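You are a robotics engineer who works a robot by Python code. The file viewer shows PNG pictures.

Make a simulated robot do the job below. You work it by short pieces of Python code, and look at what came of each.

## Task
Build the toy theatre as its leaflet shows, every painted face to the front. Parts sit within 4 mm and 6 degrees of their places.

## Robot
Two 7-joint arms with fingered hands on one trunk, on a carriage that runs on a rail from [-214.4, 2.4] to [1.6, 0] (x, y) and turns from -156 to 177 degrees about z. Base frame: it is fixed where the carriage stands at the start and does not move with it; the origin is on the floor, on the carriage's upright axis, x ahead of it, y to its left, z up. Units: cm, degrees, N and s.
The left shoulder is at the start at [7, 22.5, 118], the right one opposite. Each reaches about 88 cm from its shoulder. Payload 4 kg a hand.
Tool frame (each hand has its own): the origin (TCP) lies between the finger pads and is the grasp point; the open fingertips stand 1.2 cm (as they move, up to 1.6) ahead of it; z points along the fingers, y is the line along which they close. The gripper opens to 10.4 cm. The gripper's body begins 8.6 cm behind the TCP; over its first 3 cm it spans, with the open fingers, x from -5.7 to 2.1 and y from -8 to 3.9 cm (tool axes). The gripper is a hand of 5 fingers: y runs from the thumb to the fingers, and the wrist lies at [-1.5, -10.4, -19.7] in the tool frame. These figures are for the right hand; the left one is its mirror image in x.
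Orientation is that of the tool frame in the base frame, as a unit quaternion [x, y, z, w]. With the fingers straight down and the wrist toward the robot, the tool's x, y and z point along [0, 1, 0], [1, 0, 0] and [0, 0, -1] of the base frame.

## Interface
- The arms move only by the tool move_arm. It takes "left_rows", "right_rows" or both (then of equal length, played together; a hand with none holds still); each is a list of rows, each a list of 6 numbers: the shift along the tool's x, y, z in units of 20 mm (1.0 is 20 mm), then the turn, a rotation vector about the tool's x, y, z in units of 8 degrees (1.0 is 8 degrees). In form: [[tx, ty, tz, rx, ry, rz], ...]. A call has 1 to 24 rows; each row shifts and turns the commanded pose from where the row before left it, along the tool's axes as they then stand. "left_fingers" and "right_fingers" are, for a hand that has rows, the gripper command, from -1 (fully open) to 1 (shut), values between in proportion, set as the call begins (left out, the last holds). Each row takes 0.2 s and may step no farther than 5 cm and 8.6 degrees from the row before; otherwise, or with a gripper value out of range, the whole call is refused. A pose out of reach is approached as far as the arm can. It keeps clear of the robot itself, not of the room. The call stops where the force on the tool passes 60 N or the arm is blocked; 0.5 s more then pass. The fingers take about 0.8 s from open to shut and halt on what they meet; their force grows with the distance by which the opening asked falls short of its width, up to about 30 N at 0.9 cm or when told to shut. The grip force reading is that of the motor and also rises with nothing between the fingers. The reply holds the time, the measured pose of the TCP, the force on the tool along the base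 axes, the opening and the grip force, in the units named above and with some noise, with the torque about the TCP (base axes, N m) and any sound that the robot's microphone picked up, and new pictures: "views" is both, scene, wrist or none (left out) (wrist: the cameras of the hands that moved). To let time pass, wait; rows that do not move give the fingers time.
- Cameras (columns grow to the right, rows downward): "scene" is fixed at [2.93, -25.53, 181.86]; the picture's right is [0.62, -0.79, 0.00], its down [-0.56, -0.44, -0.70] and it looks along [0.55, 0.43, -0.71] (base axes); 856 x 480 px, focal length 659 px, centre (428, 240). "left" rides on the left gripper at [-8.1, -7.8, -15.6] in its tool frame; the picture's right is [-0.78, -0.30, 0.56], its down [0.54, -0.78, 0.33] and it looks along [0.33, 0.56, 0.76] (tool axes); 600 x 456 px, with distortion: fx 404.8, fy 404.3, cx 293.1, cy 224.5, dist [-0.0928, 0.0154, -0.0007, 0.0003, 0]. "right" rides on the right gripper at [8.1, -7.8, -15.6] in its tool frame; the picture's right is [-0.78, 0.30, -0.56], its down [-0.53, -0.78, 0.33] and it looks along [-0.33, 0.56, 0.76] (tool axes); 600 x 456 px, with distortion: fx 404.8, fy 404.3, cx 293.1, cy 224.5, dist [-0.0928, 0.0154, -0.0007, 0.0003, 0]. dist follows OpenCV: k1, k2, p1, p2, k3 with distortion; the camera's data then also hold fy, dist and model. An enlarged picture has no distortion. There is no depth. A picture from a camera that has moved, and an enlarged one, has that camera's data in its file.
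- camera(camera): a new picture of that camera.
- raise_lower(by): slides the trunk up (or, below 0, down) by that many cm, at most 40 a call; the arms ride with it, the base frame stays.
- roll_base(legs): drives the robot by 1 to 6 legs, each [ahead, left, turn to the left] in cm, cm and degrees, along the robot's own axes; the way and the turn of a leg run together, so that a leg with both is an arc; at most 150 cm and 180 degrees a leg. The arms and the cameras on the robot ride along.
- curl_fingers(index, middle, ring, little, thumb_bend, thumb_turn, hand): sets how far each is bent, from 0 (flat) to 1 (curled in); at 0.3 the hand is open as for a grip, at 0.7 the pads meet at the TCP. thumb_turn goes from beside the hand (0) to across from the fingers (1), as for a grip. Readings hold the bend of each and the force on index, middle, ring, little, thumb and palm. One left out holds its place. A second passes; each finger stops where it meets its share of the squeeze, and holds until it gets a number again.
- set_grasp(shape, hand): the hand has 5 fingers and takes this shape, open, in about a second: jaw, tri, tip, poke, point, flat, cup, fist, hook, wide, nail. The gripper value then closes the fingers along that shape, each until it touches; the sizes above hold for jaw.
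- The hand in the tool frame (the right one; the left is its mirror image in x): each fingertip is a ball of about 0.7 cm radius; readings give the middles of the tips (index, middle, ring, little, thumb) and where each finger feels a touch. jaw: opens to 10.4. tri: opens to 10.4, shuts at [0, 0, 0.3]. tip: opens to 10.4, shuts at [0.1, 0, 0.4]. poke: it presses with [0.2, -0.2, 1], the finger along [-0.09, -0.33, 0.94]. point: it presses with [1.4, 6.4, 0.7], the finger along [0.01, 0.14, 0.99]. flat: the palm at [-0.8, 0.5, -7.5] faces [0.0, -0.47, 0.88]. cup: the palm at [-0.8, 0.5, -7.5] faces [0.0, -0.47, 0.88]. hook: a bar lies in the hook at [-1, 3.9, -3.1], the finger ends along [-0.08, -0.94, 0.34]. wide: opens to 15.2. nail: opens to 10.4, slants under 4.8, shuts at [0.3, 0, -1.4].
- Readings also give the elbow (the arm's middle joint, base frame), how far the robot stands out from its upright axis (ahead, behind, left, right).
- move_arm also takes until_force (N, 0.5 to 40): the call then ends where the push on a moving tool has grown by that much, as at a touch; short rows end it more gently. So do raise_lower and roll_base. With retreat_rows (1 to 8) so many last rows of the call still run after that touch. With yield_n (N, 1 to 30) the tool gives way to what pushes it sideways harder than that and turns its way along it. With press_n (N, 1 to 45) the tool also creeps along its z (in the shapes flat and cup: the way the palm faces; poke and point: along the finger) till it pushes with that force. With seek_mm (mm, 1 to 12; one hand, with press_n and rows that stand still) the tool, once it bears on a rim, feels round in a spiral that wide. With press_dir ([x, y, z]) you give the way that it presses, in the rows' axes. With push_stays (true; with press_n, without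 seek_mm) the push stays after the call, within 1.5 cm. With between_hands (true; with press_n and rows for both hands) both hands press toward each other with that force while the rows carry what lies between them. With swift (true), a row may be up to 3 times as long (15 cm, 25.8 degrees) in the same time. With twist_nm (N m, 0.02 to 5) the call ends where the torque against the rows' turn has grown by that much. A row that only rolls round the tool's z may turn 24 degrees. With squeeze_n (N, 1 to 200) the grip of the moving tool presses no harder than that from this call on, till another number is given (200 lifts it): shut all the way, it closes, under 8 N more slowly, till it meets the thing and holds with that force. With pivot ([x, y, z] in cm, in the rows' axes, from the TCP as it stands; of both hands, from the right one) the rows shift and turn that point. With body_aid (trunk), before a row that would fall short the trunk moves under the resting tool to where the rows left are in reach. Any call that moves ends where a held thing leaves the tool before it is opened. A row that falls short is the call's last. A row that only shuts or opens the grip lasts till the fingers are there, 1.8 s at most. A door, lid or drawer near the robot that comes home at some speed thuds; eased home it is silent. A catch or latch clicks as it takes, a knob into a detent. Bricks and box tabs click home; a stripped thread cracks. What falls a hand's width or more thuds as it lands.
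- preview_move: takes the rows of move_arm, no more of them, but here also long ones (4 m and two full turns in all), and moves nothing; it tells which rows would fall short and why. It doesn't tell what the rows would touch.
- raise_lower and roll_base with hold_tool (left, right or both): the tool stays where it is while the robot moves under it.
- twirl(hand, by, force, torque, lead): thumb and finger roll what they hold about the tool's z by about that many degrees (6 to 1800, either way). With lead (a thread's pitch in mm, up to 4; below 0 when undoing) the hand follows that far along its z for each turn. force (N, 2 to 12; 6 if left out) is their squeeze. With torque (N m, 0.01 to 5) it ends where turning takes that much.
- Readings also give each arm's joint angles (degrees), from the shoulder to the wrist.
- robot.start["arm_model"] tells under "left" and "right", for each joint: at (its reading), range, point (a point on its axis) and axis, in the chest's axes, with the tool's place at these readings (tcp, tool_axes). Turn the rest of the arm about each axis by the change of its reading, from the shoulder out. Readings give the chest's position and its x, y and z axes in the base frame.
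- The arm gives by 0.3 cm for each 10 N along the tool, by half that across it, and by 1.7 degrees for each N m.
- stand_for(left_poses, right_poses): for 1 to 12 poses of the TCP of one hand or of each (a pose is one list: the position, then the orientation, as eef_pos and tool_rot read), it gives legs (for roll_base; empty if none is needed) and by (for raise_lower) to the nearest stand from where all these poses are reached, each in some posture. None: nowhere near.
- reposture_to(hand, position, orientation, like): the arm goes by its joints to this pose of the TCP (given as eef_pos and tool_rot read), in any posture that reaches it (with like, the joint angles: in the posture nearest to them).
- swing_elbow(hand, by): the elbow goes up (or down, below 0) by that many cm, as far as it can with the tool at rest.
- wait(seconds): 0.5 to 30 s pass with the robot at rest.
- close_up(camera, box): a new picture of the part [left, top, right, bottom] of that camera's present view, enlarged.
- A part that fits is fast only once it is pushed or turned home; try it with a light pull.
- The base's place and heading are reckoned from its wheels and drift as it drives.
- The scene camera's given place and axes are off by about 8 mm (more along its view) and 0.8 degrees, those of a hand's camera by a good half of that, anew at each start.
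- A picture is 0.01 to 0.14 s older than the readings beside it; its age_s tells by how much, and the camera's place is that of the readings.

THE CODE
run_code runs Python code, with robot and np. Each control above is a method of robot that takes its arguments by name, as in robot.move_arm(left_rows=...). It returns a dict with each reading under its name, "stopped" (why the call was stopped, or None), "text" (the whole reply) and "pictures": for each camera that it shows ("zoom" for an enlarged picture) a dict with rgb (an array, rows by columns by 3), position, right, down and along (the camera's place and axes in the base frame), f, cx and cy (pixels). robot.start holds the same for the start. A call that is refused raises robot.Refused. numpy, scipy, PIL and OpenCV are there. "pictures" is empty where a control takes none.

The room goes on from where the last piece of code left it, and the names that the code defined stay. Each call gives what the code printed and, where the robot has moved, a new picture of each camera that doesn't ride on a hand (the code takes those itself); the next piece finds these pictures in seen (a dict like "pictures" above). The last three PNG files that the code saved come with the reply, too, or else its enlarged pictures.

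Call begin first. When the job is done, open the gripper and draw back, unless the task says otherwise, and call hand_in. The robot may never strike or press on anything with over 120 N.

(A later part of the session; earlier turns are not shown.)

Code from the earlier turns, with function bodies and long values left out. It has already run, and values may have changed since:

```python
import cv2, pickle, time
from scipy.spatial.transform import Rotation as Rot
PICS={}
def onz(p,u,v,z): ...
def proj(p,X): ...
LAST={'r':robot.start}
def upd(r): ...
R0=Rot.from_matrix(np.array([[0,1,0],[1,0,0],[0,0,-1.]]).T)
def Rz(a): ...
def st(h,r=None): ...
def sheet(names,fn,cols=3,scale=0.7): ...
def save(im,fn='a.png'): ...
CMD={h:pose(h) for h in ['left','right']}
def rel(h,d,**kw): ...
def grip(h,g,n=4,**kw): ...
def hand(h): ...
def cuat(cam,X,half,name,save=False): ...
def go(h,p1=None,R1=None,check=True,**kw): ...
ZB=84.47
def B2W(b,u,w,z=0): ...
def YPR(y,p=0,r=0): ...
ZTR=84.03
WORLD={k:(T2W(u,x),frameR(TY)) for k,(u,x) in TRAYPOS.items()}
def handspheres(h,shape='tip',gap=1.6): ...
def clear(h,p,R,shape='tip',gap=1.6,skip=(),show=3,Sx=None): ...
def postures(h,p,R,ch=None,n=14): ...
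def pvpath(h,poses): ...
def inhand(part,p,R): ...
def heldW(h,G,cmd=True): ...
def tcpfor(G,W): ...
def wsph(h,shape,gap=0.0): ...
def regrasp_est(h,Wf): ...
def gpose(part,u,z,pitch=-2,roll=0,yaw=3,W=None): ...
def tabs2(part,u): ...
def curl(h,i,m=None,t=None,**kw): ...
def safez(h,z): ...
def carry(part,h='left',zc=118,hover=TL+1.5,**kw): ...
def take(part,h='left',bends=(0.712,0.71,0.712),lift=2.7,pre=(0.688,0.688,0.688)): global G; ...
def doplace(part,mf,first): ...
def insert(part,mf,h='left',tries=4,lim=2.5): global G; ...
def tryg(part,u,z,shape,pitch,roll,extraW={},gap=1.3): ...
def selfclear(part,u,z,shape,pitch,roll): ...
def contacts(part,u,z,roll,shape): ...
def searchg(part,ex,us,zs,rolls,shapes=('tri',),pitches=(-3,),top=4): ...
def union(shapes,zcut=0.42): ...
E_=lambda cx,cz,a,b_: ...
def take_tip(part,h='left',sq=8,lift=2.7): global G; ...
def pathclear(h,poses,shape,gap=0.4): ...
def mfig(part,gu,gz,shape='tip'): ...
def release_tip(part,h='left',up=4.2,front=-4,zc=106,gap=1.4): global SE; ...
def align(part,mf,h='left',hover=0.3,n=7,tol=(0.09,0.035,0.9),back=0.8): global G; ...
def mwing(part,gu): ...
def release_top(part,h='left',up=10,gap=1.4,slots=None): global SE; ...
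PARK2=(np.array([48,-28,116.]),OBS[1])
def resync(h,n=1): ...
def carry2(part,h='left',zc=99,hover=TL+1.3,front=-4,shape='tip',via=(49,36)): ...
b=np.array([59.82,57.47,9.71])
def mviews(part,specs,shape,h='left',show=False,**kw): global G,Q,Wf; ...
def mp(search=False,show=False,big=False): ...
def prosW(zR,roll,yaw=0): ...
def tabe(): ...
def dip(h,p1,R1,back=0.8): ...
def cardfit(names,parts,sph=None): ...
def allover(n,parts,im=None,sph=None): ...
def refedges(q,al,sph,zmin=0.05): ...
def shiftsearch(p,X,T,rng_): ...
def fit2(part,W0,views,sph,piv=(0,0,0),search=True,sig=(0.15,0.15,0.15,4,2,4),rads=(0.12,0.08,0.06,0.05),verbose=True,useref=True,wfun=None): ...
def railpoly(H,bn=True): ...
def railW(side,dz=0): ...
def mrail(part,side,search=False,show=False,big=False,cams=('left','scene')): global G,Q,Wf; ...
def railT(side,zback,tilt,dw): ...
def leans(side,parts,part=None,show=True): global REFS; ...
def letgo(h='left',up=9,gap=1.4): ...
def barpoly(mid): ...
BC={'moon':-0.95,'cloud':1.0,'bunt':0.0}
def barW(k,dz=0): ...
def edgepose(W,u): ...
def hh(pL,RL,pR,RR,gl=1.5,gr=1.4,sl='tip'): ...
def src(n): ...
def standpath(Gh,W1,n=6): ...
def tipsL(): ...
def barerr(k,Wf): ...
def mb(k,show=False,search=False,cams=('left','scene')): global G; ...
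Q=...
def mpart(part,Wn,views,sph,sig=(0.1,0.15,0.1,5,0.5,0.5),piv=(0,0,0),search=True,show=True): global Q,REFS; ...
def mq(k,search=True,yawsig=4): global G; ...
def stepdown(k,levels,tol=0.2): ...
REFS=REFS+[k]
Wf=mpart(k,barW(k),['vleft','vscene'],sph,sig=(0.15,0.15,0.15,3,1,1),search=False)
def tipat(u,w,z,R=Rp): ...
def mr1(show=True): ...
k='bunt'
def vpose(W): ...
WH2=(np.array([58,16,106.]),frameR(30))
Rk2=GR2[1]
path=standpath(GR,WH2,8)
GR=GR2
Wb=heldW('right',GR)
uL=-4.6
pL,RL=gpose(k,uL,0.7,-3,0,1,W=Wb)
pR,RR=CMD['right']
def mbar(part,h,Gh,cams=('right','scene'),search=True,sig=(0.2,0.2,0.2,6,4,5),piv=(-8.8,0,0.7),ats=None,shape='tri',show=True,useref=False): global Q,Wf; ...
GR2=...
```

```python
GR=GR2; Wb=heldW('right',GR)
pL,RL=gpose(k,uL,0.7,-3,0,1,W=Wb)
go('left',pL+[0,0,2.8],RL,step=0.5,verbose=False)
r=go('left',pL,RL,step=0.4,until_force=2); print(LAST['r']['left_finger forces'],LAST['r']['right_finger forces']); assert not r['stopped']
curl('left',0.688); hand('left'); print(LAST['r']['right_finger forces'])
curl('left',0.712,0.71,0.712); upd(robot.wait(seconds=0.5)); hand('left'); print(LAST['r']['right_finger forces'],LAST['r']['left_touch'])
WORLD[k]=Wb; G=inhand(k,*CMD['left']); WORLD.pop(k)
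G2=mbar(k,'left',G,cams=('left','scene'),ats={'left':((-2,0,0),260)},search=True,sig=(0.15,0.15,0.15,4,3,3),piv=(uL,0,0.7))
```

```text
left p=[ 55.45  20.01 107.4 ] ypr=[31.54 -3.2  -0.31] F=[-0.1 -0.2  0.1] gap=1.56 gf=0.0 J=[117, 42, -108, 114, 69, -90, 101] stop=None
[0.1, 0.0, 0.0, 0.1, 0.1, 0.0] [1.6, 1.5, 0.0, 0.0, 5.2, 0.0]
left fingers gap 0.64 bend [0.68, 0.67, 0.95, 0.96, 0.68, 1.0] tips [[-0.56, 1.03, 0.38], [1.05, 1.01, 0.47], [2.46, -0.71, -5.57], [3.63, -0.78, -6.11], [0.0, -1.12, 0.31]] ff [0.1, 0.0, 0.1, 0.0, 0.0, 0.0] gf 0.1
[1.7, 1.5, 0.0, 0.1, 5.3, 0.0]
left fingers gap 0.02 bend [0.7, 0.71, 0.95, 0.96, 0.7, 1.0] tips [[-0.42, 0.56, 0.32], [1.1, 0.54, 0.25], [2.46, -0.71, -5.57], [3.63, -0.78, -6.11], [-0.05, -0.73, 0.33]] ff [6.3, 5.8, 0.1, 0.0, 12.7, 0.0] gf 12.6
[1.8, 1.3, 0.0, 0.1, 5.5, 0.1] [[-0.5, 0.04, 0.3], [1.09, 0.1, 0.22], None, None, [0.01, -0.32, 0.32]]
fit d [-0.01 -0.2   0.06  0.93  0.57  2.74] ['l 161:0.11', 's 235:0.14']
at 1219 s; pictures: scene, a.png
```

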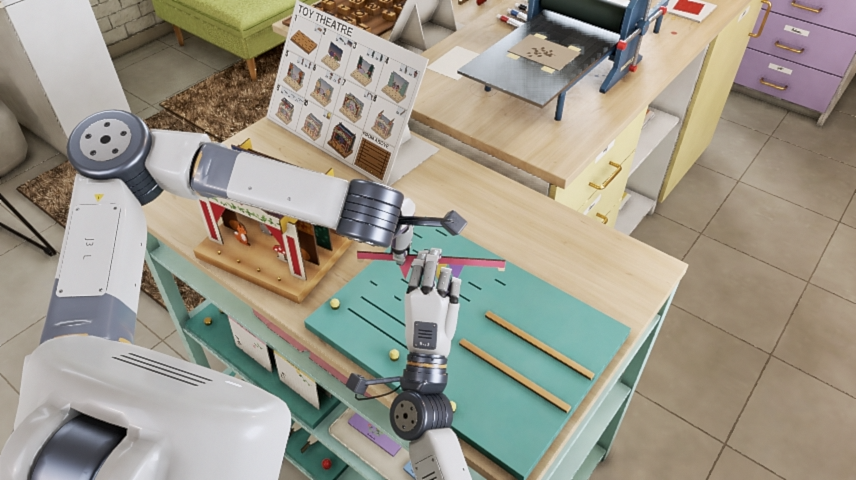

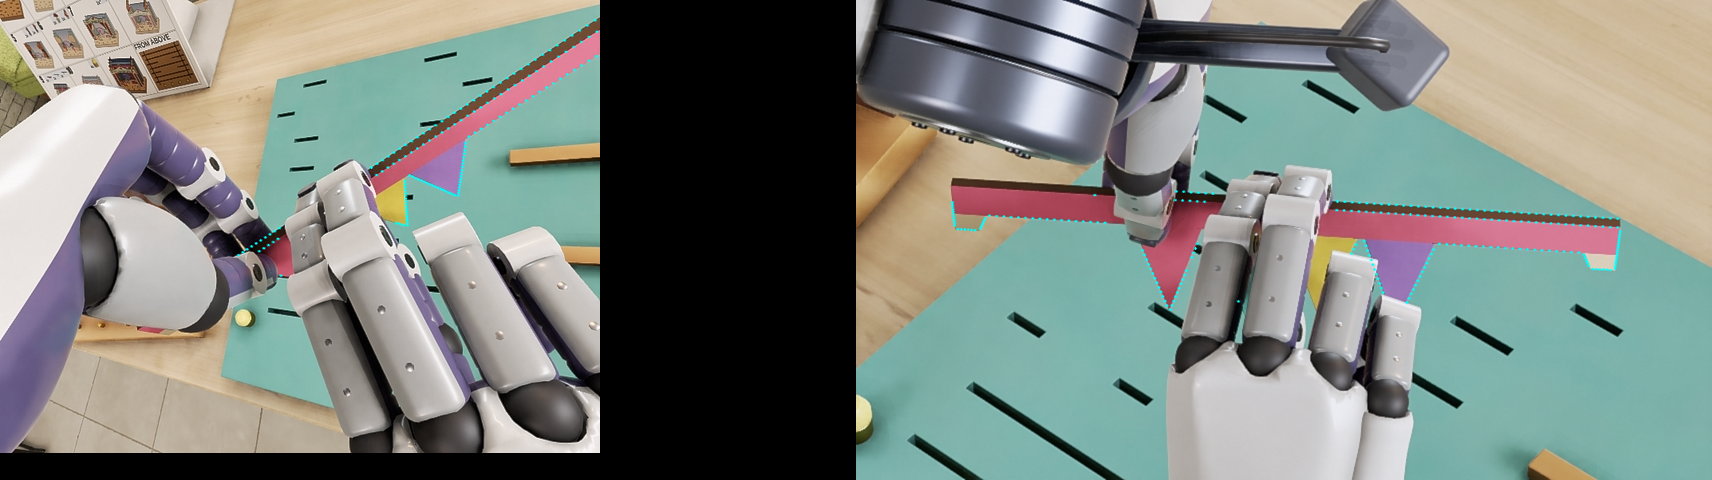

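```python
G=G2
curl('right',0.59,0.59,0.6); print(LAST['r']['right_finger forces'],LAST['r']['left_finger forces'])
curl('right',0.57,0.57,0.56); print(LAST['r']['right_finger forces'],LAST['r']['left_finger forces'])
curl('right',0.56,0.56,0.5); print(LAST['r']['right_finger forces'],LAST['r']['left_finger forces'])
r=rel('right',CMD['right'][1].apply([0,0,-7]),step=0.5,until_force=2.5); hand('left')
G2=mbar(k,'left',G,cams=('left','scene'),ats={'left':((-2,0,0),260)},search=True,sig=(0.15,0.15,0.15,4,3,3),piv=(uL,0,0.7))
```

```text
[0.1, 0.0, 0.1, 0.1, 1.1, 0.0] [7.2, 5.0, 0.0, 0.0, 12.2, 0.0]
[0.0, 0.0, 0.0, 0.0, 0.1, 0.0] [7.2, 5.0, 0.0, 0.1, 12.1, 0.0]
[0.1, 0.1, 0.0, 0.1, 0.0, 0.0] [7.1, 5.2, 0.0, 0.0, 12.2, 0.0]
right p=[ 51.43  12.51 105.87] ypr=[ 127.92  -86.61 -100.01] F=[-0.2 -0.3 -0.8] gap=4.42 gf=0.0 J=[19, 6, -55, 105, 69, 31, -67] stop=None
left fingers gap 0.03 bend [0.7, 0.71, 0.95, 0.96, 0.7, 1.0] tips [[-0.5, 0.8, 0.2], [1.08, 0.52, 0.15], [2.46, -0.71, -5.57], [3.63, -0.78, -6.11], [-0.05, -0.73, 0.33]] ff [7.0, 5.2, 0.0, 0.0, 12.2, 0.1] gf 12.4
fit d [-0.01  0.01  0.04  3.74  3.15  4.93] ['l 300:0.12', 's 354:0.13']
at 1225 s; pictures: scene, a.png
```

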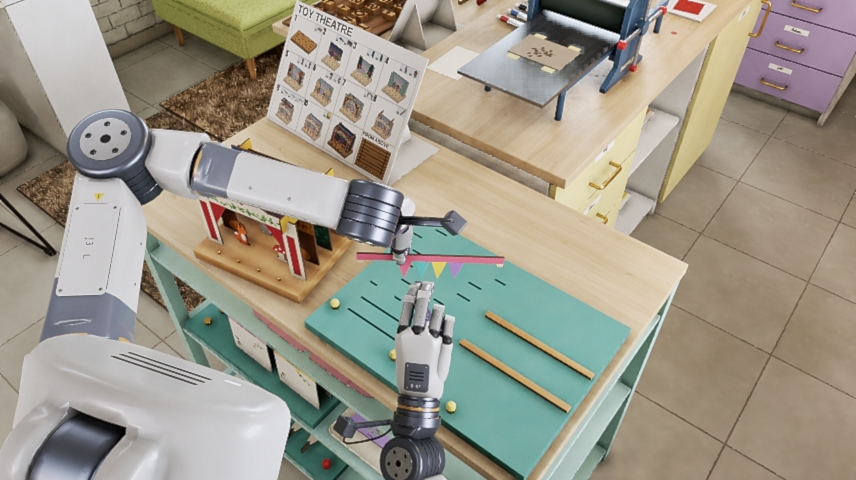

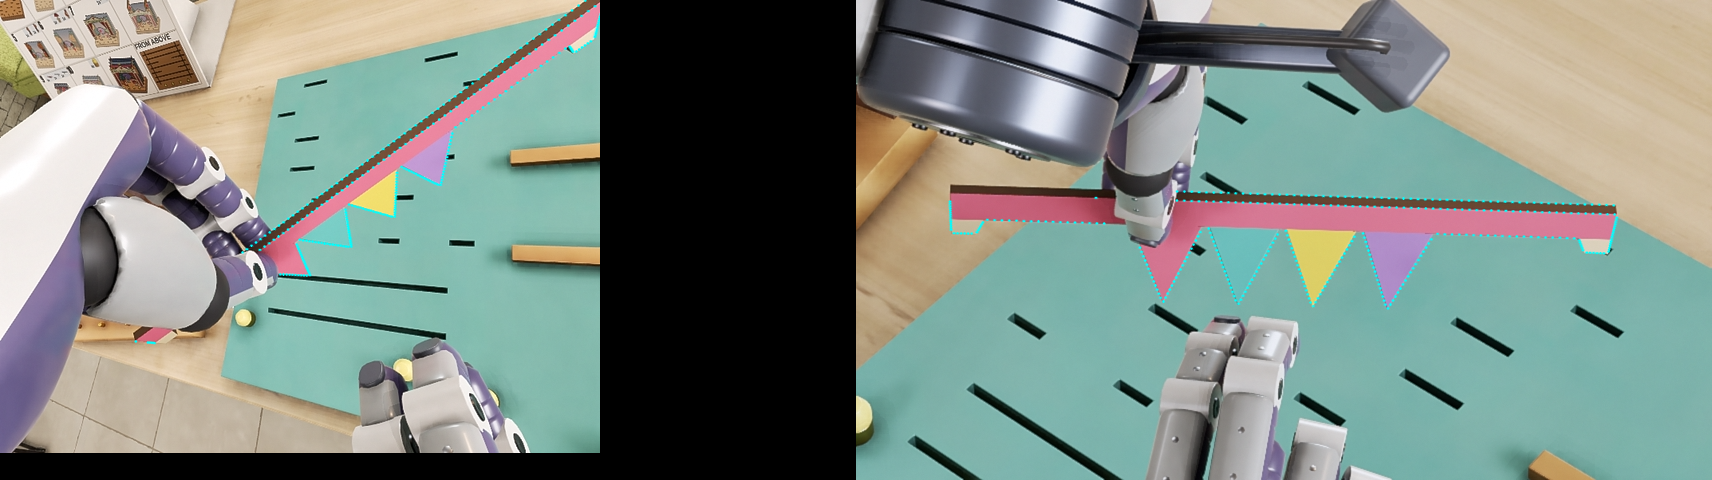

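```python
G=G2; BC['bunt']=uL
rel('right',[0,-12,1],verbose=False)
pt,Rt=tcpfor(G,barW(k)); print(pt,(Rt*R0.inv()).as_euler('ZYX',degrees=True), clear('left',pt,Rt,'tri',0.4), clear('left',pt,Rt,'tri',1.3))
w0=(CMD['left'][0]+[0,0,6],CMD['left'][1]); w2=(np.array([56,40,113.5]),Rz(10)*Rt); w3=(pt+[0,0,11],Rt)
print(pvpath('left',[w0,w2,w3,(pt,Rt)]))
for w in [w0,w2,w3]: go('left',*w,step=1.5,astep=4,verbose=False); print(LAST['r']['left_finger forces'],np.round(LAST['r']['left_joint angles']))
resync('left'); upd(robot.wait(seconds=0.5))
mb(k,True,True)
```

```text
[ 54.8   61.25 100.87] [ 3.07  1.43 -3.99] ([(0.6, 'pros', [0.0, -1.0, 0.3]), (0.69, 'cloud', [0.9, 2.9, -1.6]), (1.98, 'treeL', [0.9, 0.9, 0.4])], 99.63) ([(0.2, 'pros', [0.0, -1.4, 0.3]), (0.41, 'cloud', [0.9, 3.3, -1.6]), (1.89, 'treeL', [0.9, 1.4, 0.4])], 99.62)
every row is in reach
[7.0, 5.1, 0.0, 0.0, 12.2, 0.0] [ 122.   42. -103.  110.   75.  -94.   96.]
[7.1, 5.1, 0.1, 0.0, 12.1, 0.0] [ 120.   72. -101.  101.   81.  -77.   44.]
[7.1, 5.0, 0.0, 0.0, 12.0, 0.1] [116.  77. -99.  66.  97. -74.  -8.]
resync left [ 0.13  0.12 -0.1 ] 0.35
fit d [ 0.11 -0.04 -0.12 -0.04  0.89  0.56] ['l 303:0.08 1275:0.16', 's 446:0.14 1137:0.19']
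bunt err L [ 0.    0.06 10.84] R [ 0.    0.26 10.61] rot [-0.3  0.7  0.6]
at 1236 s; pictures: scene, a.png
```

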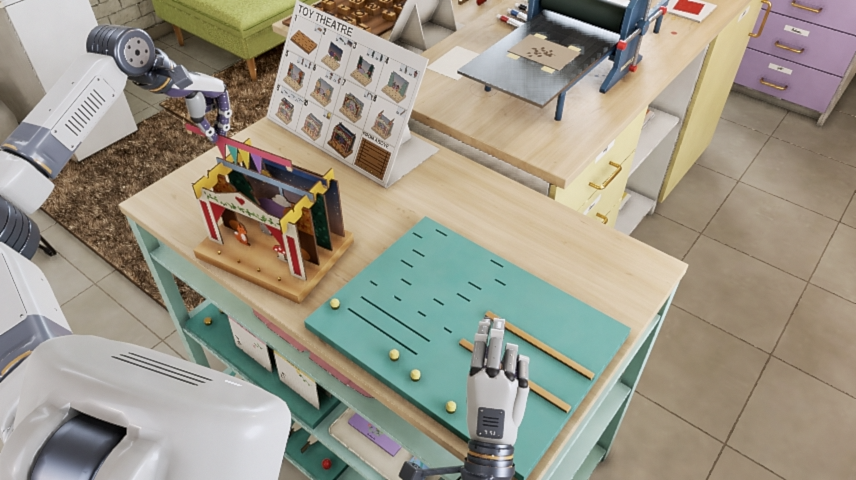

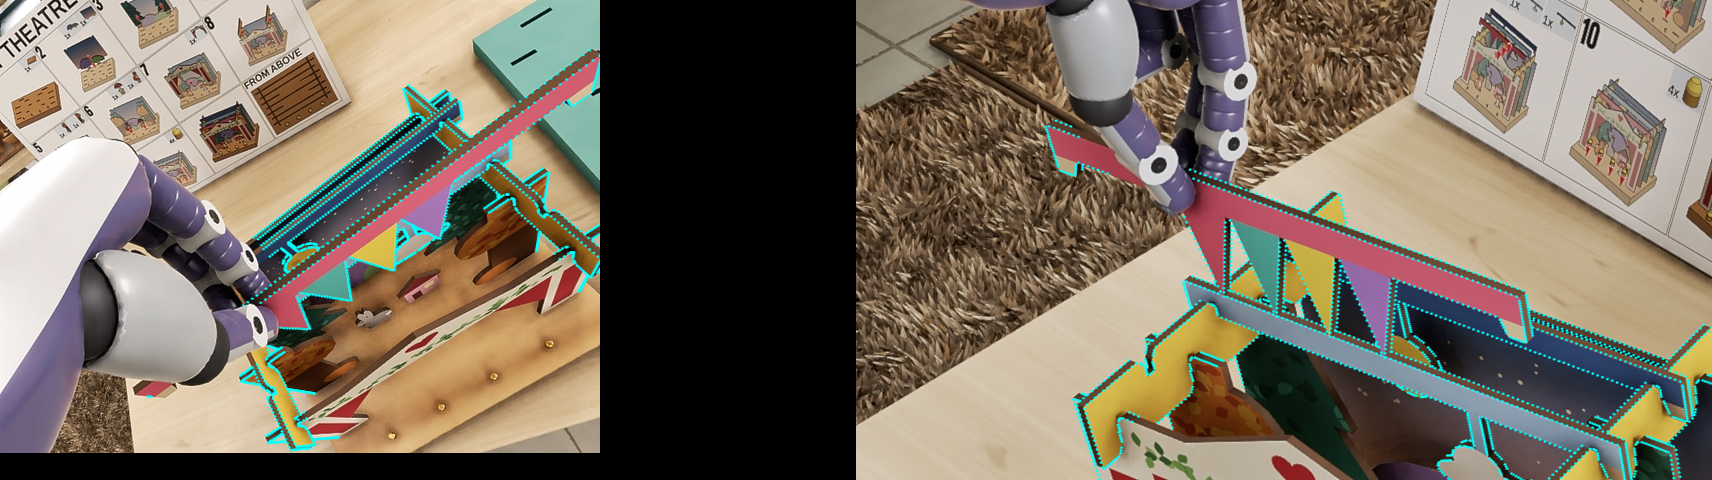

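```python
ok=stepdown(k,[6.5,3.0,2.1,1.25,0.5]); print(ok,LAST['r']['left_finger forces']); mb(k,True)
```

```text
fit d [ 0.07 -0.02  0.05 -0.13  0.31  0.18] ['l 304:0.09 1200:0.17', 's 444:0.08 1425:0.20']
bunt err L [ 0.07 -0.04  6.58] R [0.07 0.02 6.48] rot [-0.1  0.3  0.2]
   t 12.6 clock  ([-0.5, 0.8, 0.2], [-0.05, -0.73, 0.33], 7.0, 12.1)
fit d [ 0.03  0.03  0.06  0.24  0.01 -0.34] ['l 306:0.10 1173:0.18', 's 429:0.10 1698:0.20']
bunt err L [0.03 0.07 3.06] R [ 0.03 -0.05  3.05] rot [ 0.2  0.  -0.3]
   t 10.7 clock  ([-0.5, 0.8, 0.2], [-0.05, -0.73, 0.33], 7.1, 12.1)
fit d [ 0.02  0.04 -0.02  0.36  0.    0.17] ['l 303:0.11 1159:0.20', 's 402:0.13 1726:0.20']
bunt err L [0.02 0.03 2.08] R [0.02 0.09 2.08] rot [0.4 0.  0.2]
   t 13.4 clock  ([-0.5, 0.8, 0.2], [-0.05, -0.73, 0.33], 7.0, 12.1)
fit d [-0.03 -0.    0.02 -0.1  -0.21  0.13] ['l 305:0.14 1082:0.19', 's 359:0.14 1761:0.20']
bunt err L [-0.03 -0.01  1.25] R [-0.03  0.03  1.32] rot [-0.1 -0.2  0.1]
   t 15.1 clock  ([-0.5, 0.8, 0.2], [-0.05, -0.73, 0.33], 7.1, 12.1)
fit d [ 0.    0.03  0.02 -0.23  0.23 -0.3 ] ['l 299:0.13 1033:0.20', 's 310:0.13 1753:0.21']
bunt err L [-0.    0.06  0.54] R [-0.   -0.05  0.46] rot [-0.2  0.2 -0.3]
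   t 15.1 clock  ([-0.5, 0.8, 0.2], [-0.05, -0.73, 0.33], 7.0, 12.1)
True [7.0, 5.1, 0.0, 0.0, 12.1, 0.1]
fit d [-0.    0.    0.    0.01  0.01  0.  ] ['l 299:0.14 1035:0.20', 's 310:0.12 1756:0.20']
bunt err L [-0.    0.06  0.54] R [-0.01 -0.05  0.45] rot [-0.2  0.2 -0.3]
at 1245 s; pictures: scene, a.png
```

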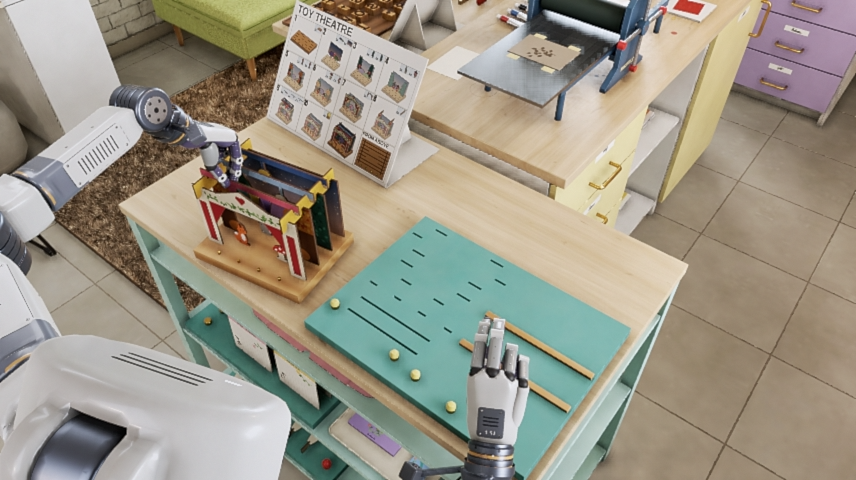

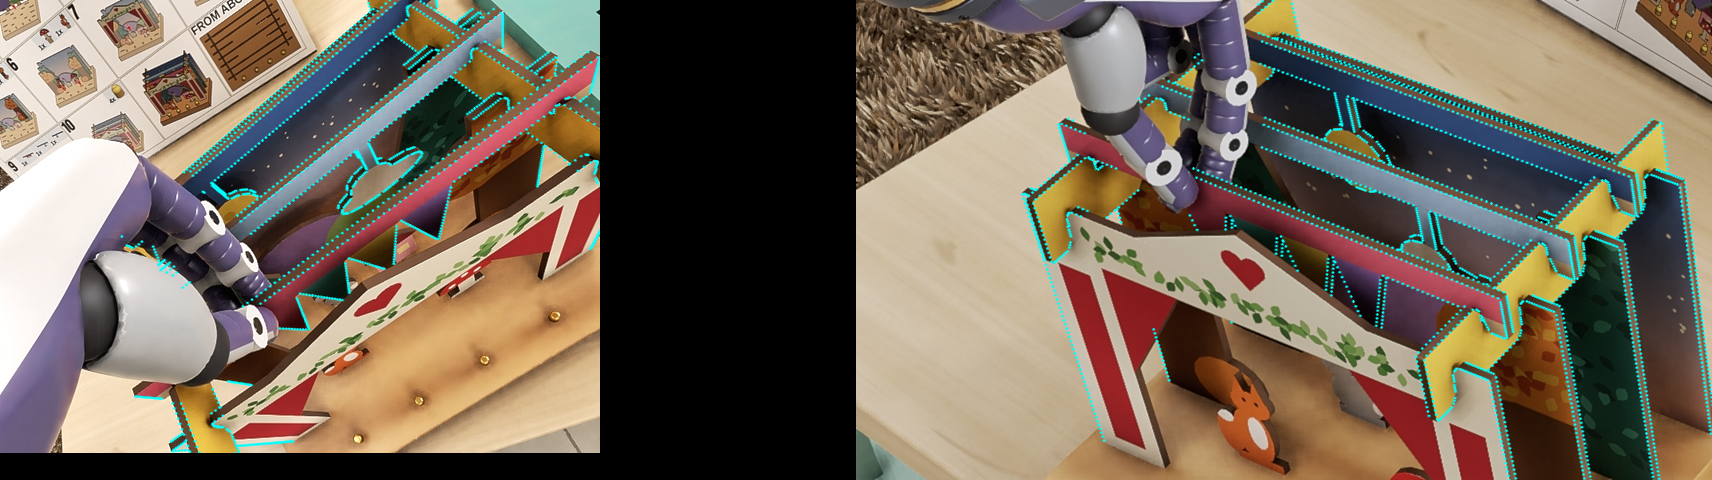

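```python
p_,R_=tcpfor(G,barW(k,-0.3)); r=go('left',p_,R_,step=0.12,until_force=2.5); mq(k,True,2)
rel('left',[0,0,0.1],verbose=False)
curl('left',0.69,0.69,0.69); hand('left'); curl('left',0.672,0.672,0.678); hand('left')
r=rel('left',[0,0,3],step=0.5,until_force=2); assert not r['stopped']; rel('left',[0,0,7],verbose=False)
WORLD[k]=barW(k); REFS=REFS+[k]
sph=wsph('left','tri',0.9)
cuat('left',WORLD[k][0],260,'vleft'); cuat('scene',WORLD[k][0]+[0,0,-3],85,'vscene')
Wf=mpart(k,barW(k),['vleft','vscene'],sph,sig=(0.15,0.15,0.15,3,1,1),search=True); barerr(k,Wf)
```

```text
left p=[ 54.73  61.19 100.97] ypr=[ 2.68  1.66 -5.23] F=[0.9 0.2 1.3] gap=0.03 gf=13.1 J=[105, 82, -103, 71, 102, -58, -10] stop=stopped in row 7 (left hand): the force on the tool changed by as much as was asked; the commanded pose now lies on the row's line, as far along as the tool got
fit d [-0.2  -0.   -0.1   0.67 -0.02 -0.13] ['l 262:0.14 960:0.20', 's 270:0.15 1782:0.20']
bunt err L [ 0.04 -0.01  0.01] R [ 0.04 -0.05  0.  ] rot [ 0.4  0.  -0.1]
   t 13.3 clock  ([-0.5, 0.8, 0.2], [-0.05, -0.73, 0.33], 6.9, 12.4)
left fingers gap 0.52 bend [0.68, 0.69, 0.95, 0.96, 0.69, 1.0] tips [[-0.59, 0.96, 0.49], [1.07, 0.79, 0.41], [2.46, -0.71, -5.57], [3.63, -0.78, -6.11], [0.16, -0.94, 0.32]] ff [0.3, 0.0, 0.1, 0.0, 0.3, 0.0] gf 0.0
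left fingers gap 0.93 bend [0.66, 0.66, 0.95, 0.96, 0.68, 1.0] tips [[-0.62, 1.14, 0.36], [1.07, 1.06, 0.45], [2.46, -0.71, -5.57], [3.63, -0.78, -6.11], [0.11, -1.2, 0.31]] ff [0.1, 0.1, 0.0, 0.0, 0.1, 0.0] gf 0.1
left p=[ 54.68  61.33 104.17] ypr=[ 2.68  1.66 -5.23] F=[ 0.6 -0.3  0.8] gap=0.92 gf=0.1 J=[108, 81, -100, 70, 100, -63, -9] stop=None
fit d [ 0.03  0.01 -0.02  0.6  -0.09 -0.37] ['l 404:0.12 1578:0.22', 's 340:0.11 1707:0.20']
bunt d(u,w,z) [ 0.03  0.01 -0.02] rot about(u,w,z) [ 0.6 -0.1 -0.4]
bunt err L [ 0.03  0.07 -0.04] R [ 0.02 -0.06 -0.01] rot [ 0.6 -0.1 -0.4]
at 1253 s; pictures: scene, a.png
```

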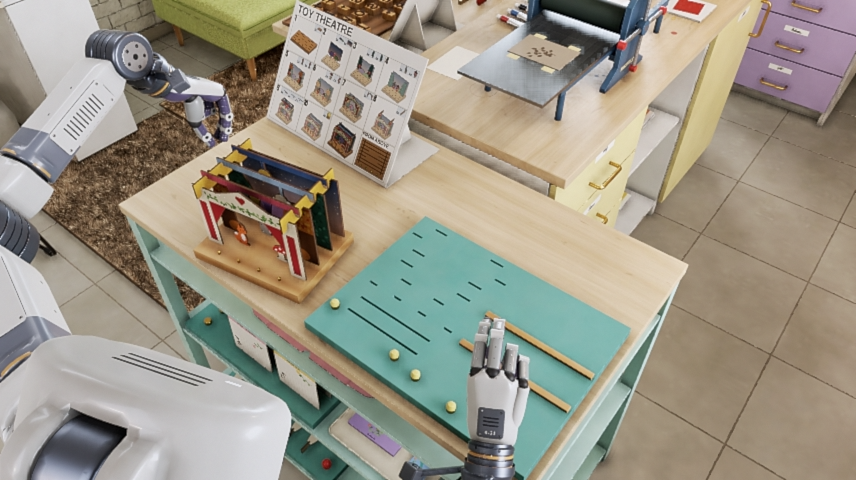

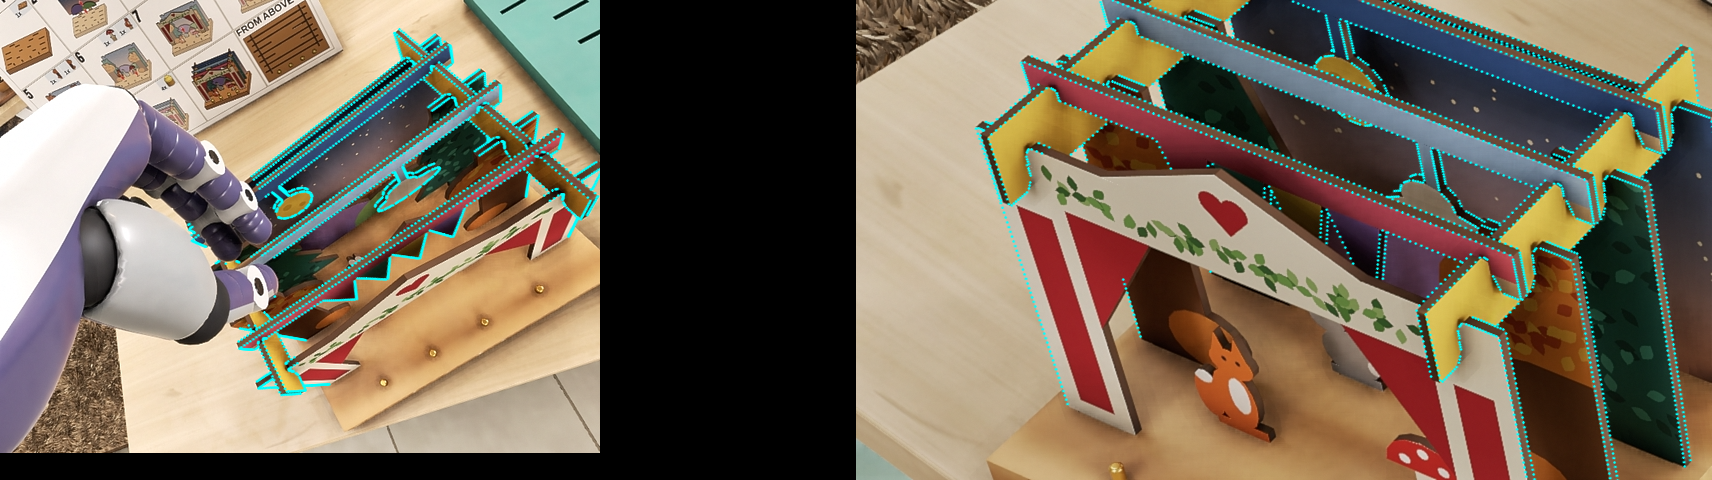

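```python
rel('right',[0,-12,6],verbose=False)
print(pvpath('right',[PARK2])); 
try: go('right',*PARK2)
except Exception as ex: print(ex)
z=cuat('scene',np.array([52,17,85.]),32,'L23'); cuat('scene',np.array([54.1,35.7,85.]),22,'L1'); cuat('scene',np.array([50.5,4.5,85.]),22,'L4'); cuat('scene',B2W(b,0,-9.15,0.5),40,'pins')
cuat('left',B2W(b,0,-9.15,0.5),110,'pinsL')
sheet(['L1','L23','L4','pins'],'a.png',2,1); save(PICS['pinsL']['rgb'],'b.png')
```

```text
every row is in reach
right p=[ 48.   -28.26 115.78] ypr=[ 95.51 -36.76 -14.31] F=[ 0.2 -0.6 -0.3] gap=4.43 gf=0.0 J=[70, 76, -54, 94, -25, 74, 101] stop=None
at 1257 s; pictures: scene, a.png, b.png
```

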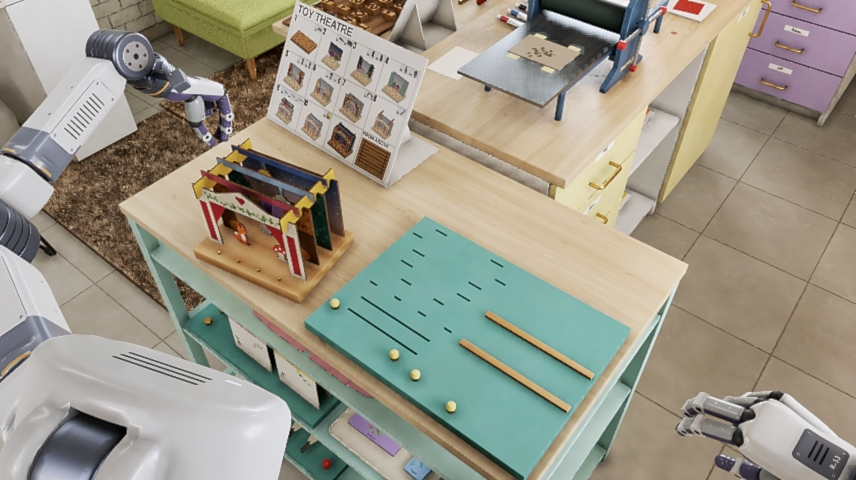

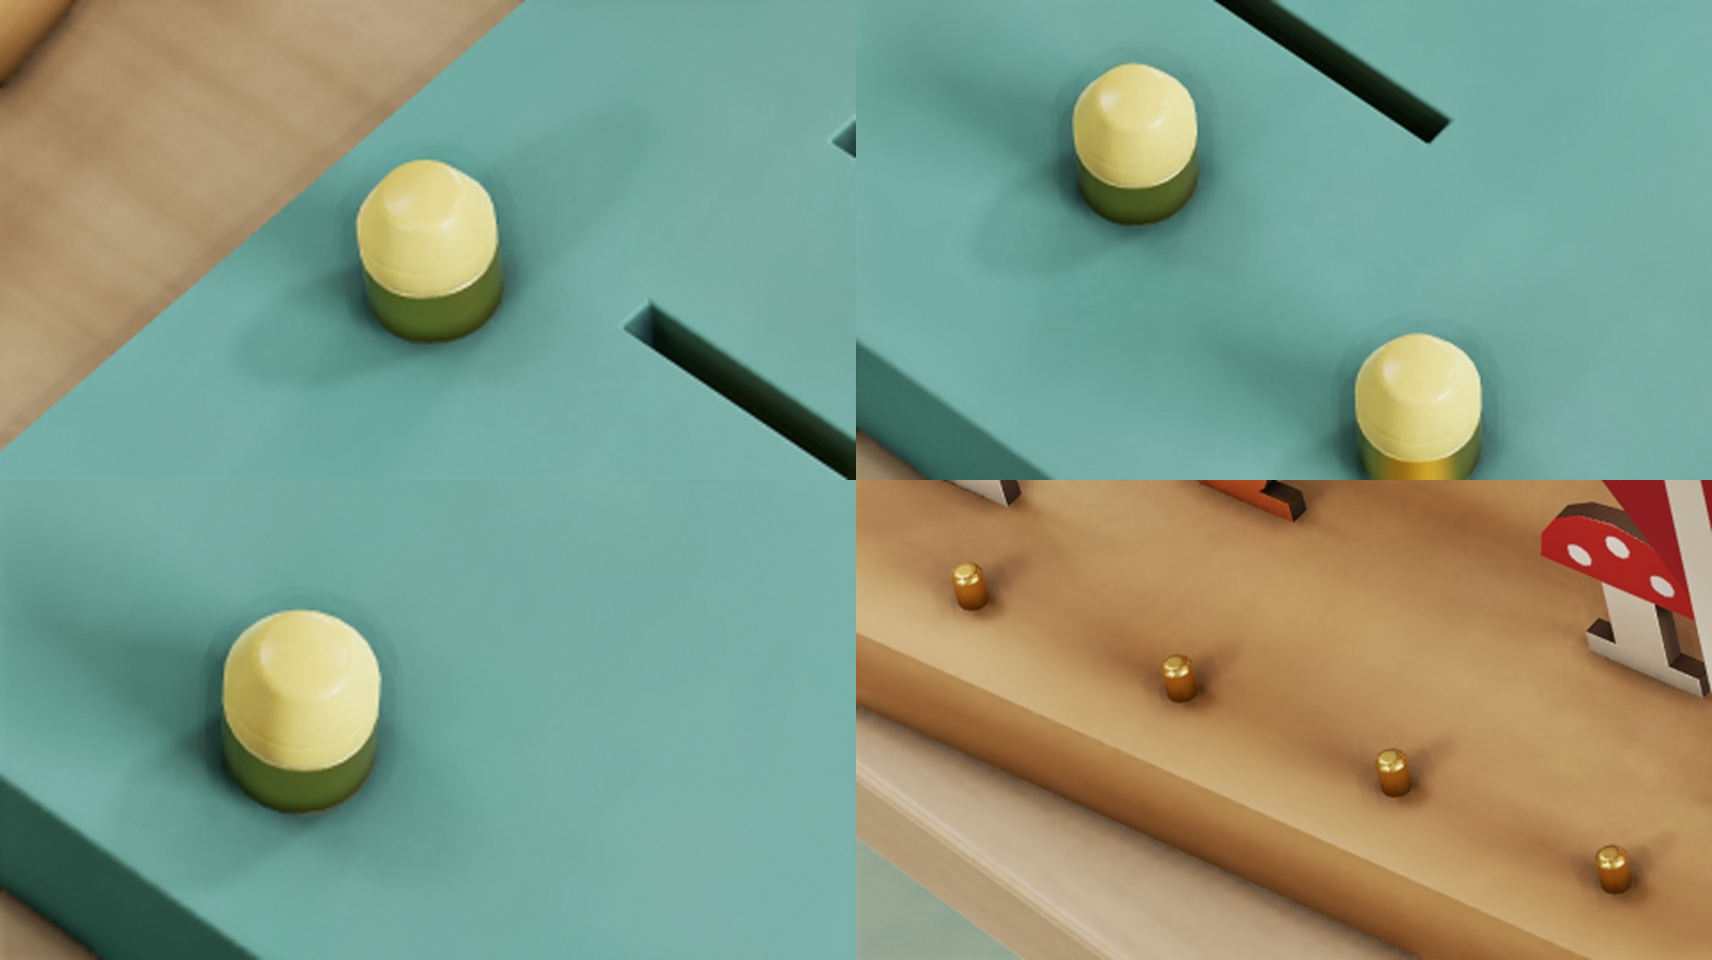

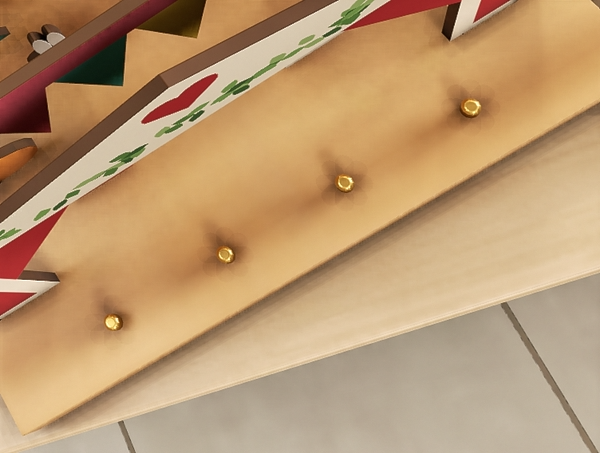

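```python
def lampmask(rgb):
    a=rgb.astype(int); return (a[...,0]>175)&(a[...,1]>165)&(a[...,0]-a[...,2]>30)&(a[...,0]-a[...,1]<22)&(a[...,0]-a[...,1]>-12)
for n,px,bot in [('L1',(432,296),(433,342)),('L4',(301,290),(300,333))]:
    p=PICS[n]; X=onz(p,*bot,ZTR); print(n,p['f'],p['f']/((X-p['position'])@p['along']),X)
def rings(p,c,prof,ax=None,im=None,col=(255,0,0)):
    im=p['rgb'].copy() if im is None else im; Rl=Rot.identity() if ax is None else ax
    a=np.linspace(0,2*np.pi,25)[:-1]
    for r_,z_ in prof:
        for uv in proj(p,c+Rl.apply(np.c_[r_*np.cos(a),r_*np.sin(a),np.full(len(a),z_)])):
            if abs(uv).max()<3000: cv2.circle(im,tuple(((uv-0.5)*16).round().astype(int).tolist()),14,col,-1,cv2.LINE_AA,4)
    return im
def basepos(n,bot,r=0.7):
    p=PICS[n]; X=onz(p,*bot,ZTR); d=X-p['position']; d[2]=0; return X+d/np.linalg.norm(d)*r
LP=[basepos('L1',(433,342)),basepos('L23',(1135-856,225)),None,basepos('L4',(300,333))]
cuat('scene',np.array([51.4,14.5,85.]),22,'L3')
prof=[(0.7,0),(0.7,0.8),(0.7,1.1),(0.4,1.9)]
ims=[rings(PICS['L1'],LP[0],prof),rings(PICS['L4'],LP[3],prof),PICS['L3']['rgb']]
im=PICS['pins']['rgb'].copy(); imL=PICS['pinsL']['rgb'].copy()
for u in (-7.5,-2.5,2.5,7.5):
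    rings(PICS['pins'],B2W(b,u,-9.15,0),[(0.3,0),(0.3,0.75),(0.2,0.9)],im=im,col=(0,255,255)); rings(PICS['pinsL'],B2W(b,u,-9.15,0),[(0.2,0.9)],im=imL,col=(0,0,255))
sheet(ims+[im],'a.png',2,1); save(imL,'b.png'); print(LP)
```

```text
L1 10550.3 85.447362721989 [53.53 35.22 84.03]
L4 10550.3 97.47807373285494 [49.3   5.22 84.03]
[array([53.98, 35.76, 84.03]), array([51.99, 19.6 , 84.03]), None, array([49.89,  5.61, 84.03])]
at 1257 s; pictures: a.png, b.png
```

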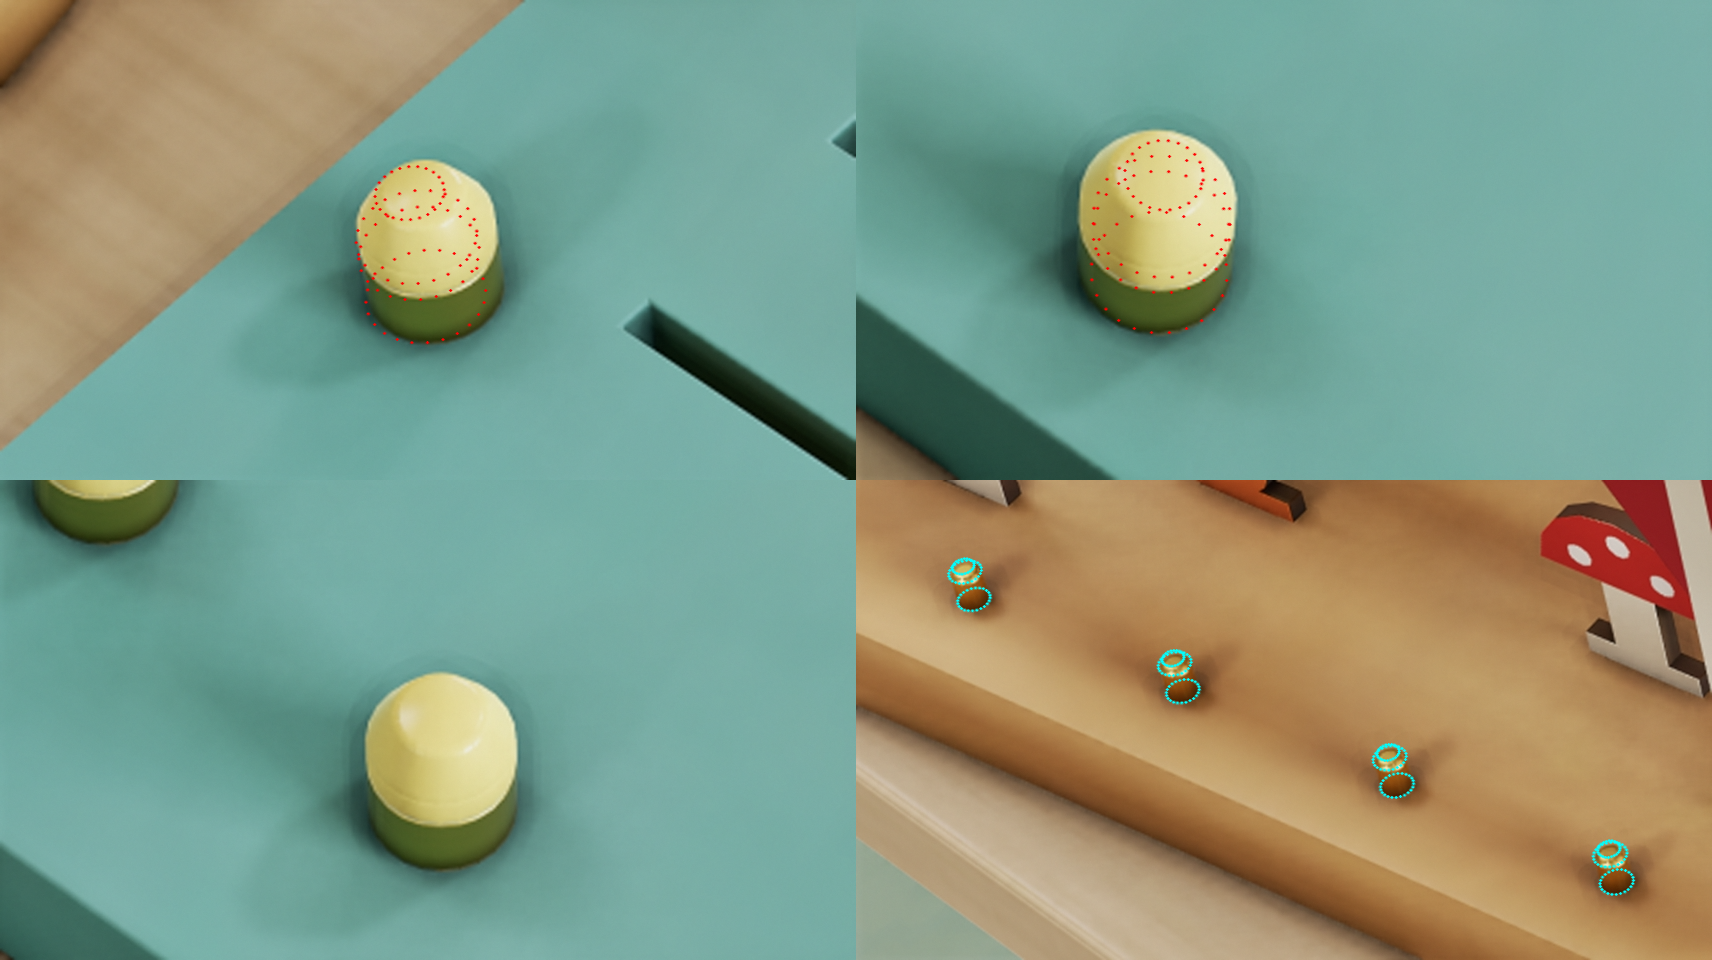

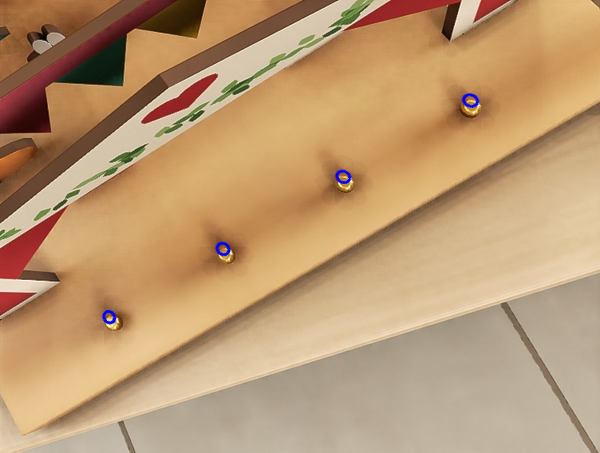

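```python
LP=[basepos('L1',(436,342),0.8),basepos('L23',(1135-856,225),0.8),basepos('L3',(442,870-480),0.8),basepos('L4',(300,333),0.8)]; print(LP)
PIN=[B2W(b,u,-9.17,0) for u in (-7.5,-2.5,2.5,7.5)]; print(PIN)
def lamppose(c,yaw,roll,zc=0.95,pitch=0):
    R=YPR(yaw,pitch,roll); return c+[0,0,zc]-R.apply([0,0,0.36]),R
Sx=handspheres('left','tip',2.8)
res=[]
for yaw in range(20,141,10):
    for roll in range(-50,51,5):
        cs=[]
        for c in PIN:
            p_,R_=lamppose(c,yaw,roll); cl=clear('left',p_,R_,Sx=Sx,show=1); cs.append(min(cl[0][0][0],clear('left',p_+[0,0,2.5],R_,Sx=Sx,show=1)[0][0][0]))
        Cw=R_.apply(Sx[:,:3])+p_; far=np.linalg.norm(Sx[:,:3],axis=1)>3.5; low=(Cw[far,2]-Sx[far,3]).min()-ZB
        res.append((min(cs),yaw,roll,np.round(cs,1).tolist(),round(low,1)))
for r_ in sorted([r_ for r_ in res if r_[0]>0.6 and r_[4]>1.0],key=lambda z:(z[1],z[2])): print(r_)
```

```text
[array([54.06, 35.81, 84.03]), array([52.07, 19.67, 84.03]), array([51.13, 14.13, 84.03]), array([49.97,  5.66, 84.03])]
[array([49.52, 63.32, 84.47]), array([50.36, 58.39, 84.47]), array([51.2 , 53.46, 84.47]), array([52.05, 48.53, 84.47])]
(0.74, 80, -40, [0.7, 2.3, 3.7, 2.2], np.float64(1.3))
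(0.74, 80, -35, [0.7, 2.0, 3.7, 2.2], np.float64(1.8))
(0.74, 80, -30, [0.7, 1.8, 2.8, 2.2], np.float64(1.9))
(0.64, 80, -25, [0.6, 1.6, 1.6, 2.2], np.float64(2.0))
(1.1, 90, -40, [1.1, 2.8, 3.9, 1.8], np.float64(1.3))
(1.1, 90, -35, [1.1, 2.7, 2.9, 1.8], np.float64(1.8))
(1.1, 90, -30, [1.1, 2.4, 1.7, 1.8], np.float64(1.9))
(0.8, 90, -25, [1.1, 2.1, 0.8, 1.8], np.float64(2.0))
(1.46, 100, -40, [1.5, 3.2, 3.0, 1.5], np.float64(1.3))
(1.46, 100, -35, [1.5, 3.0, 1.8, 1.5], np.float64(1.8))
(0.86, 100, -30, [1.2, 2.3, 0.9, 1.5], np.float64(1.9))
(1.11, 110, -40, [1.8, 2.5, 1.8, 1.1], np.float64(1.3))
(0.89, 110, -35, [1.3, 2.0, 0.9, 1.1], np.float64(1.8))
(0.74, 120, -40, [1.2, 1.3, 0.9, 0.7], np.float64(1.3))
at 1257 s; pictures: none, as the robot has not moved
```

```python
ROLL=-38
for i,c in enumerate(PIN):
    p_,R_=lamppose(c,90,ROLL); print('pin',i,'wrist',(p_+R_.apply([1.5,-10.4,-19.7])).round(1),'cam',(p_+R_.apply([-8.1,-7.8,-15.6])).round(1))
    for o_ in postures('left',p_,R_,n=5)[:2]: print('  L',round(o_[0],2),o_[1].round(),o_[2].round(1))
for i,c in enumerate(LP):
  for yaw in (30,55,80):
    p_,R_=lamppose(c,yaw,ROLL); o_=postures('left',p_,R_,n=4)
    print('lamp',i,yaw,clear('left',p_,R_,'tip',3,show=1)[0],[(round(x[0],2),x[1].round().tolist(),x[2].round().tolist()) for x in o_[:1]])
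print(st('left'))
```

```text
pin 0 wrist [ 36.   52.9 100.3] cam [ 46.1  55.5 103. ]
  L 0.09 [ 13.  90. -44. 100.  21. -51. 153.] [  8.8  56.6 116.9]
  L 0.15 [  16.   90.  -47.  100. -159.   51.  -27.] [  8.8  56.6 116.9]
pin 1 wrist [ 36.8  48.  100.3] cam [ 46.9  50.6 103. ]
  L 0.02 [  2.  22.  29. 106.  -3. -72.  79.] [10.  36.3 87. ]
  L 0.05 [-15.  68.   1. 106.  15. -66. 132.] [  5.8  54.2 105.4]
pin 2 wrist [ 37.7  43.1 100.3] cam [ 47.8  45.7 103. ]
  L 0.04 [ -7.  53.   2. 111.   7. -76. 121.] [ 6.4 49.8 97.6]
  L 0.18 [  45.   83.  -73.  111. -162.   68.  -23.] [ 11.8  56.  114. ]
pin 3 wrist [ 38.5  38.1 100.3] cam [ 48.6  40.7 103. ]
  L 0.04 [  0.  25.  12. 114. -10. -81.  97.] [ 9.1 37.5 87.5]
  L 0.07 [  0.  57. -12. 114.   6. -83. 131.] [ 9.1 50.8 99.1]
lamp 0 30 [(0.95, 'pros', [0.9, 3.5, -8.2])] [(np.float64(0.01), [-2.0, 66.0, -13.0, 110.0, 43.0, -36.0, 77.0], [8.0, 53.0, 104.0])]
lamp 0 55 [(3.18, 'pros', [-0.9, 3.7, -5.0])] [(np.float64(0.02), [-4.0, 33.0, 3.0, 119.0, 11.0, -67.0, 82.0], [7.0, 41.0, 89.0])]
lamp 0 80 [(3.89, 'pros', [-0.7, 4.0, -3.4])] [(np.float64(0.05), [3.0, 12.0, 2.0, 119.0, -20.0, -82.0, 90.0], [11.0, 30.0, 85.0])]
lamp 1 30 [(15.29, 'pros', [4.1, 2.2, -8.9])] [(np.float64(0.03), [10.0, 49.0, -30.0, 124.0, 16.0, -59.0, 94.0], [13.0, 47.0, 95.0])]
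lamp 1 55 [(18.35, 'pros', [0.9, 3.5, -8.2])] [(np.float64(0.08), [12.0, 37.0, -36.0, 126.0, -7.0, -85.0, 113.0], [14.0, 42.0, 91.0])]
lamp 1 80 [(19.93, 'pros', [-0.7, 4.0, -3.4])] [(np.float64(0.1), [3.0, -0.0, -21.0, 120.0, -42.0, -92.0, 100.0], [11.0, 22.0, 84.0])]
lamp 2 30 [(20.85, 'pros', [4.1, 2.2, -8.9])] [(np.float64(0.04), [4.0, 27.0, -22.0, 126.0, 7.0, -69.0, 79.0], [11.0, 38.0, 88.0])]
lamp 2 55 [(23.85, 'pros', [4.1, 2.2, -8.9])] [(np.float64(0.07), [2.0, 10.0, -25.0, 126.0, -23.0, -84.0, 91.0], [10.0, 28.0, 84.0])]
lamp 2 80 [(25.55, 'pros', [-0.7, 4.0, -3.4])] []
lamp 3 30 [(29.31, 'pros', [4.1, 2.2, -8.9])] [(np.float64(0.05), [9.0, 20.0, -36.0, 125.0, -5.0, -76.0, 87.0], [14.0, 33.0, 86.0])]
lamp 3 55 [(32.16, 'pros', [4.1, 2.2, -8.9])] [(np.float64(0.1), [14.0, 12.0, -47.0, 121.0, -27.0, -96.0, 109.0], [16.0, 28.0, 86.0])]
lamp 3 80 [(34.08, 'pros', [-0.7, 4.0, -3.4])] [(np.float64(0.17), [6.0, -11.0, -39.0, 109.0, -56.0, -100.0, 111.0], [12.0, 15.0, 85.0])]
left p=[ 54.75  61.25 111.19] ypr=[ 2.68  1.66 -5.23] F=[1.1 0.  0.5] gap=0.92 gf=0.0 J=[113, 78, -95, 66, 98, -73, -8] stop=None
at 1257 s; pictures: none, as the robot has not moved
```

```python
def lampclear(p,R,cs,gap):
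    Sx=handspheres('left','tip',gap); Cw=R.apply(Sx[:,:3])+p; out=[]
    for c in cs:
        d=Cw-c; dr=np.maximum(np.hypot(d[:,0],d[:,1])-0.8,0); dz=np.maximum(d[:,2]-2.0,0); out.append(round(float((np.hypot(dr,dz)-Sx[:,3]).min()),2))
    return out
p_,R_=lamppose(PIN[1],90,ROLL); print('neighbours',lampclear(p_,R_,[PIN[0],PIN[2]],2.9))
for i,yw in enumerate((55,45,40,35)):
    p_,R_=lamppose(LP[i],yw,ROLL); print(i,lampclear(p_,R_,LP[i+1:],2.9))
rel('left',[0,0,4],verbose=False); go('left',np.array([50,32,116.]),YPR(35,0,-10),verbose=False)
upd(robot.set_grasp(shape='tip',hand='left')); grip('left',2.9,6,squeeze_n=4); hand('left')
p_,R_=lamppose(LP[0],55,ROLL); ph=np.array([52,28,112.])
for o_ in postures('left',ph,R_,n=6)[:3]: print('  L',round(o_[0],2),o_[1].round(),o_[2].round(1))
print(st('left'))
```

```text
neighbours [0.18, 1.08]
0 [12.66, 18.18, 26.66]
1 [2.5, 10.93]
2 [5.53]
3 []
left tip gap 2.64 bend [0.58, 0.93, 0.95, 0.96, 0.59, 1.0] tips [[-0.02, 2.02, 0.52], [0.86, -0.43, -4.69], [2.46, -0.71, -5.57], [3.72, -0.84, -6.12], [0.08, -2.28, 0.29]] ff [0.0, 0.1, 0.0, 0.0, 0.0, 0.1] gf 0.1
  L 0.14 [ 96.  72. -79. 134.  54. -89. 127.] [ 19.3  54.2 119.9]
  L 0.15 [ 105.   72.  -88.  134. -125.   87.  -51.] [ 18.9  54.3 121.4]
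left p=[ 49.7   32.04 115.79] ypr=[ 34.89  -0.33 -10.05] F=[-0.2  0.   0.3] gap=2.64 gf=0.1 J=[121, 69, -94, 120, 76, -94, 85] stop=None
at 1264 s; pictures: scene
```

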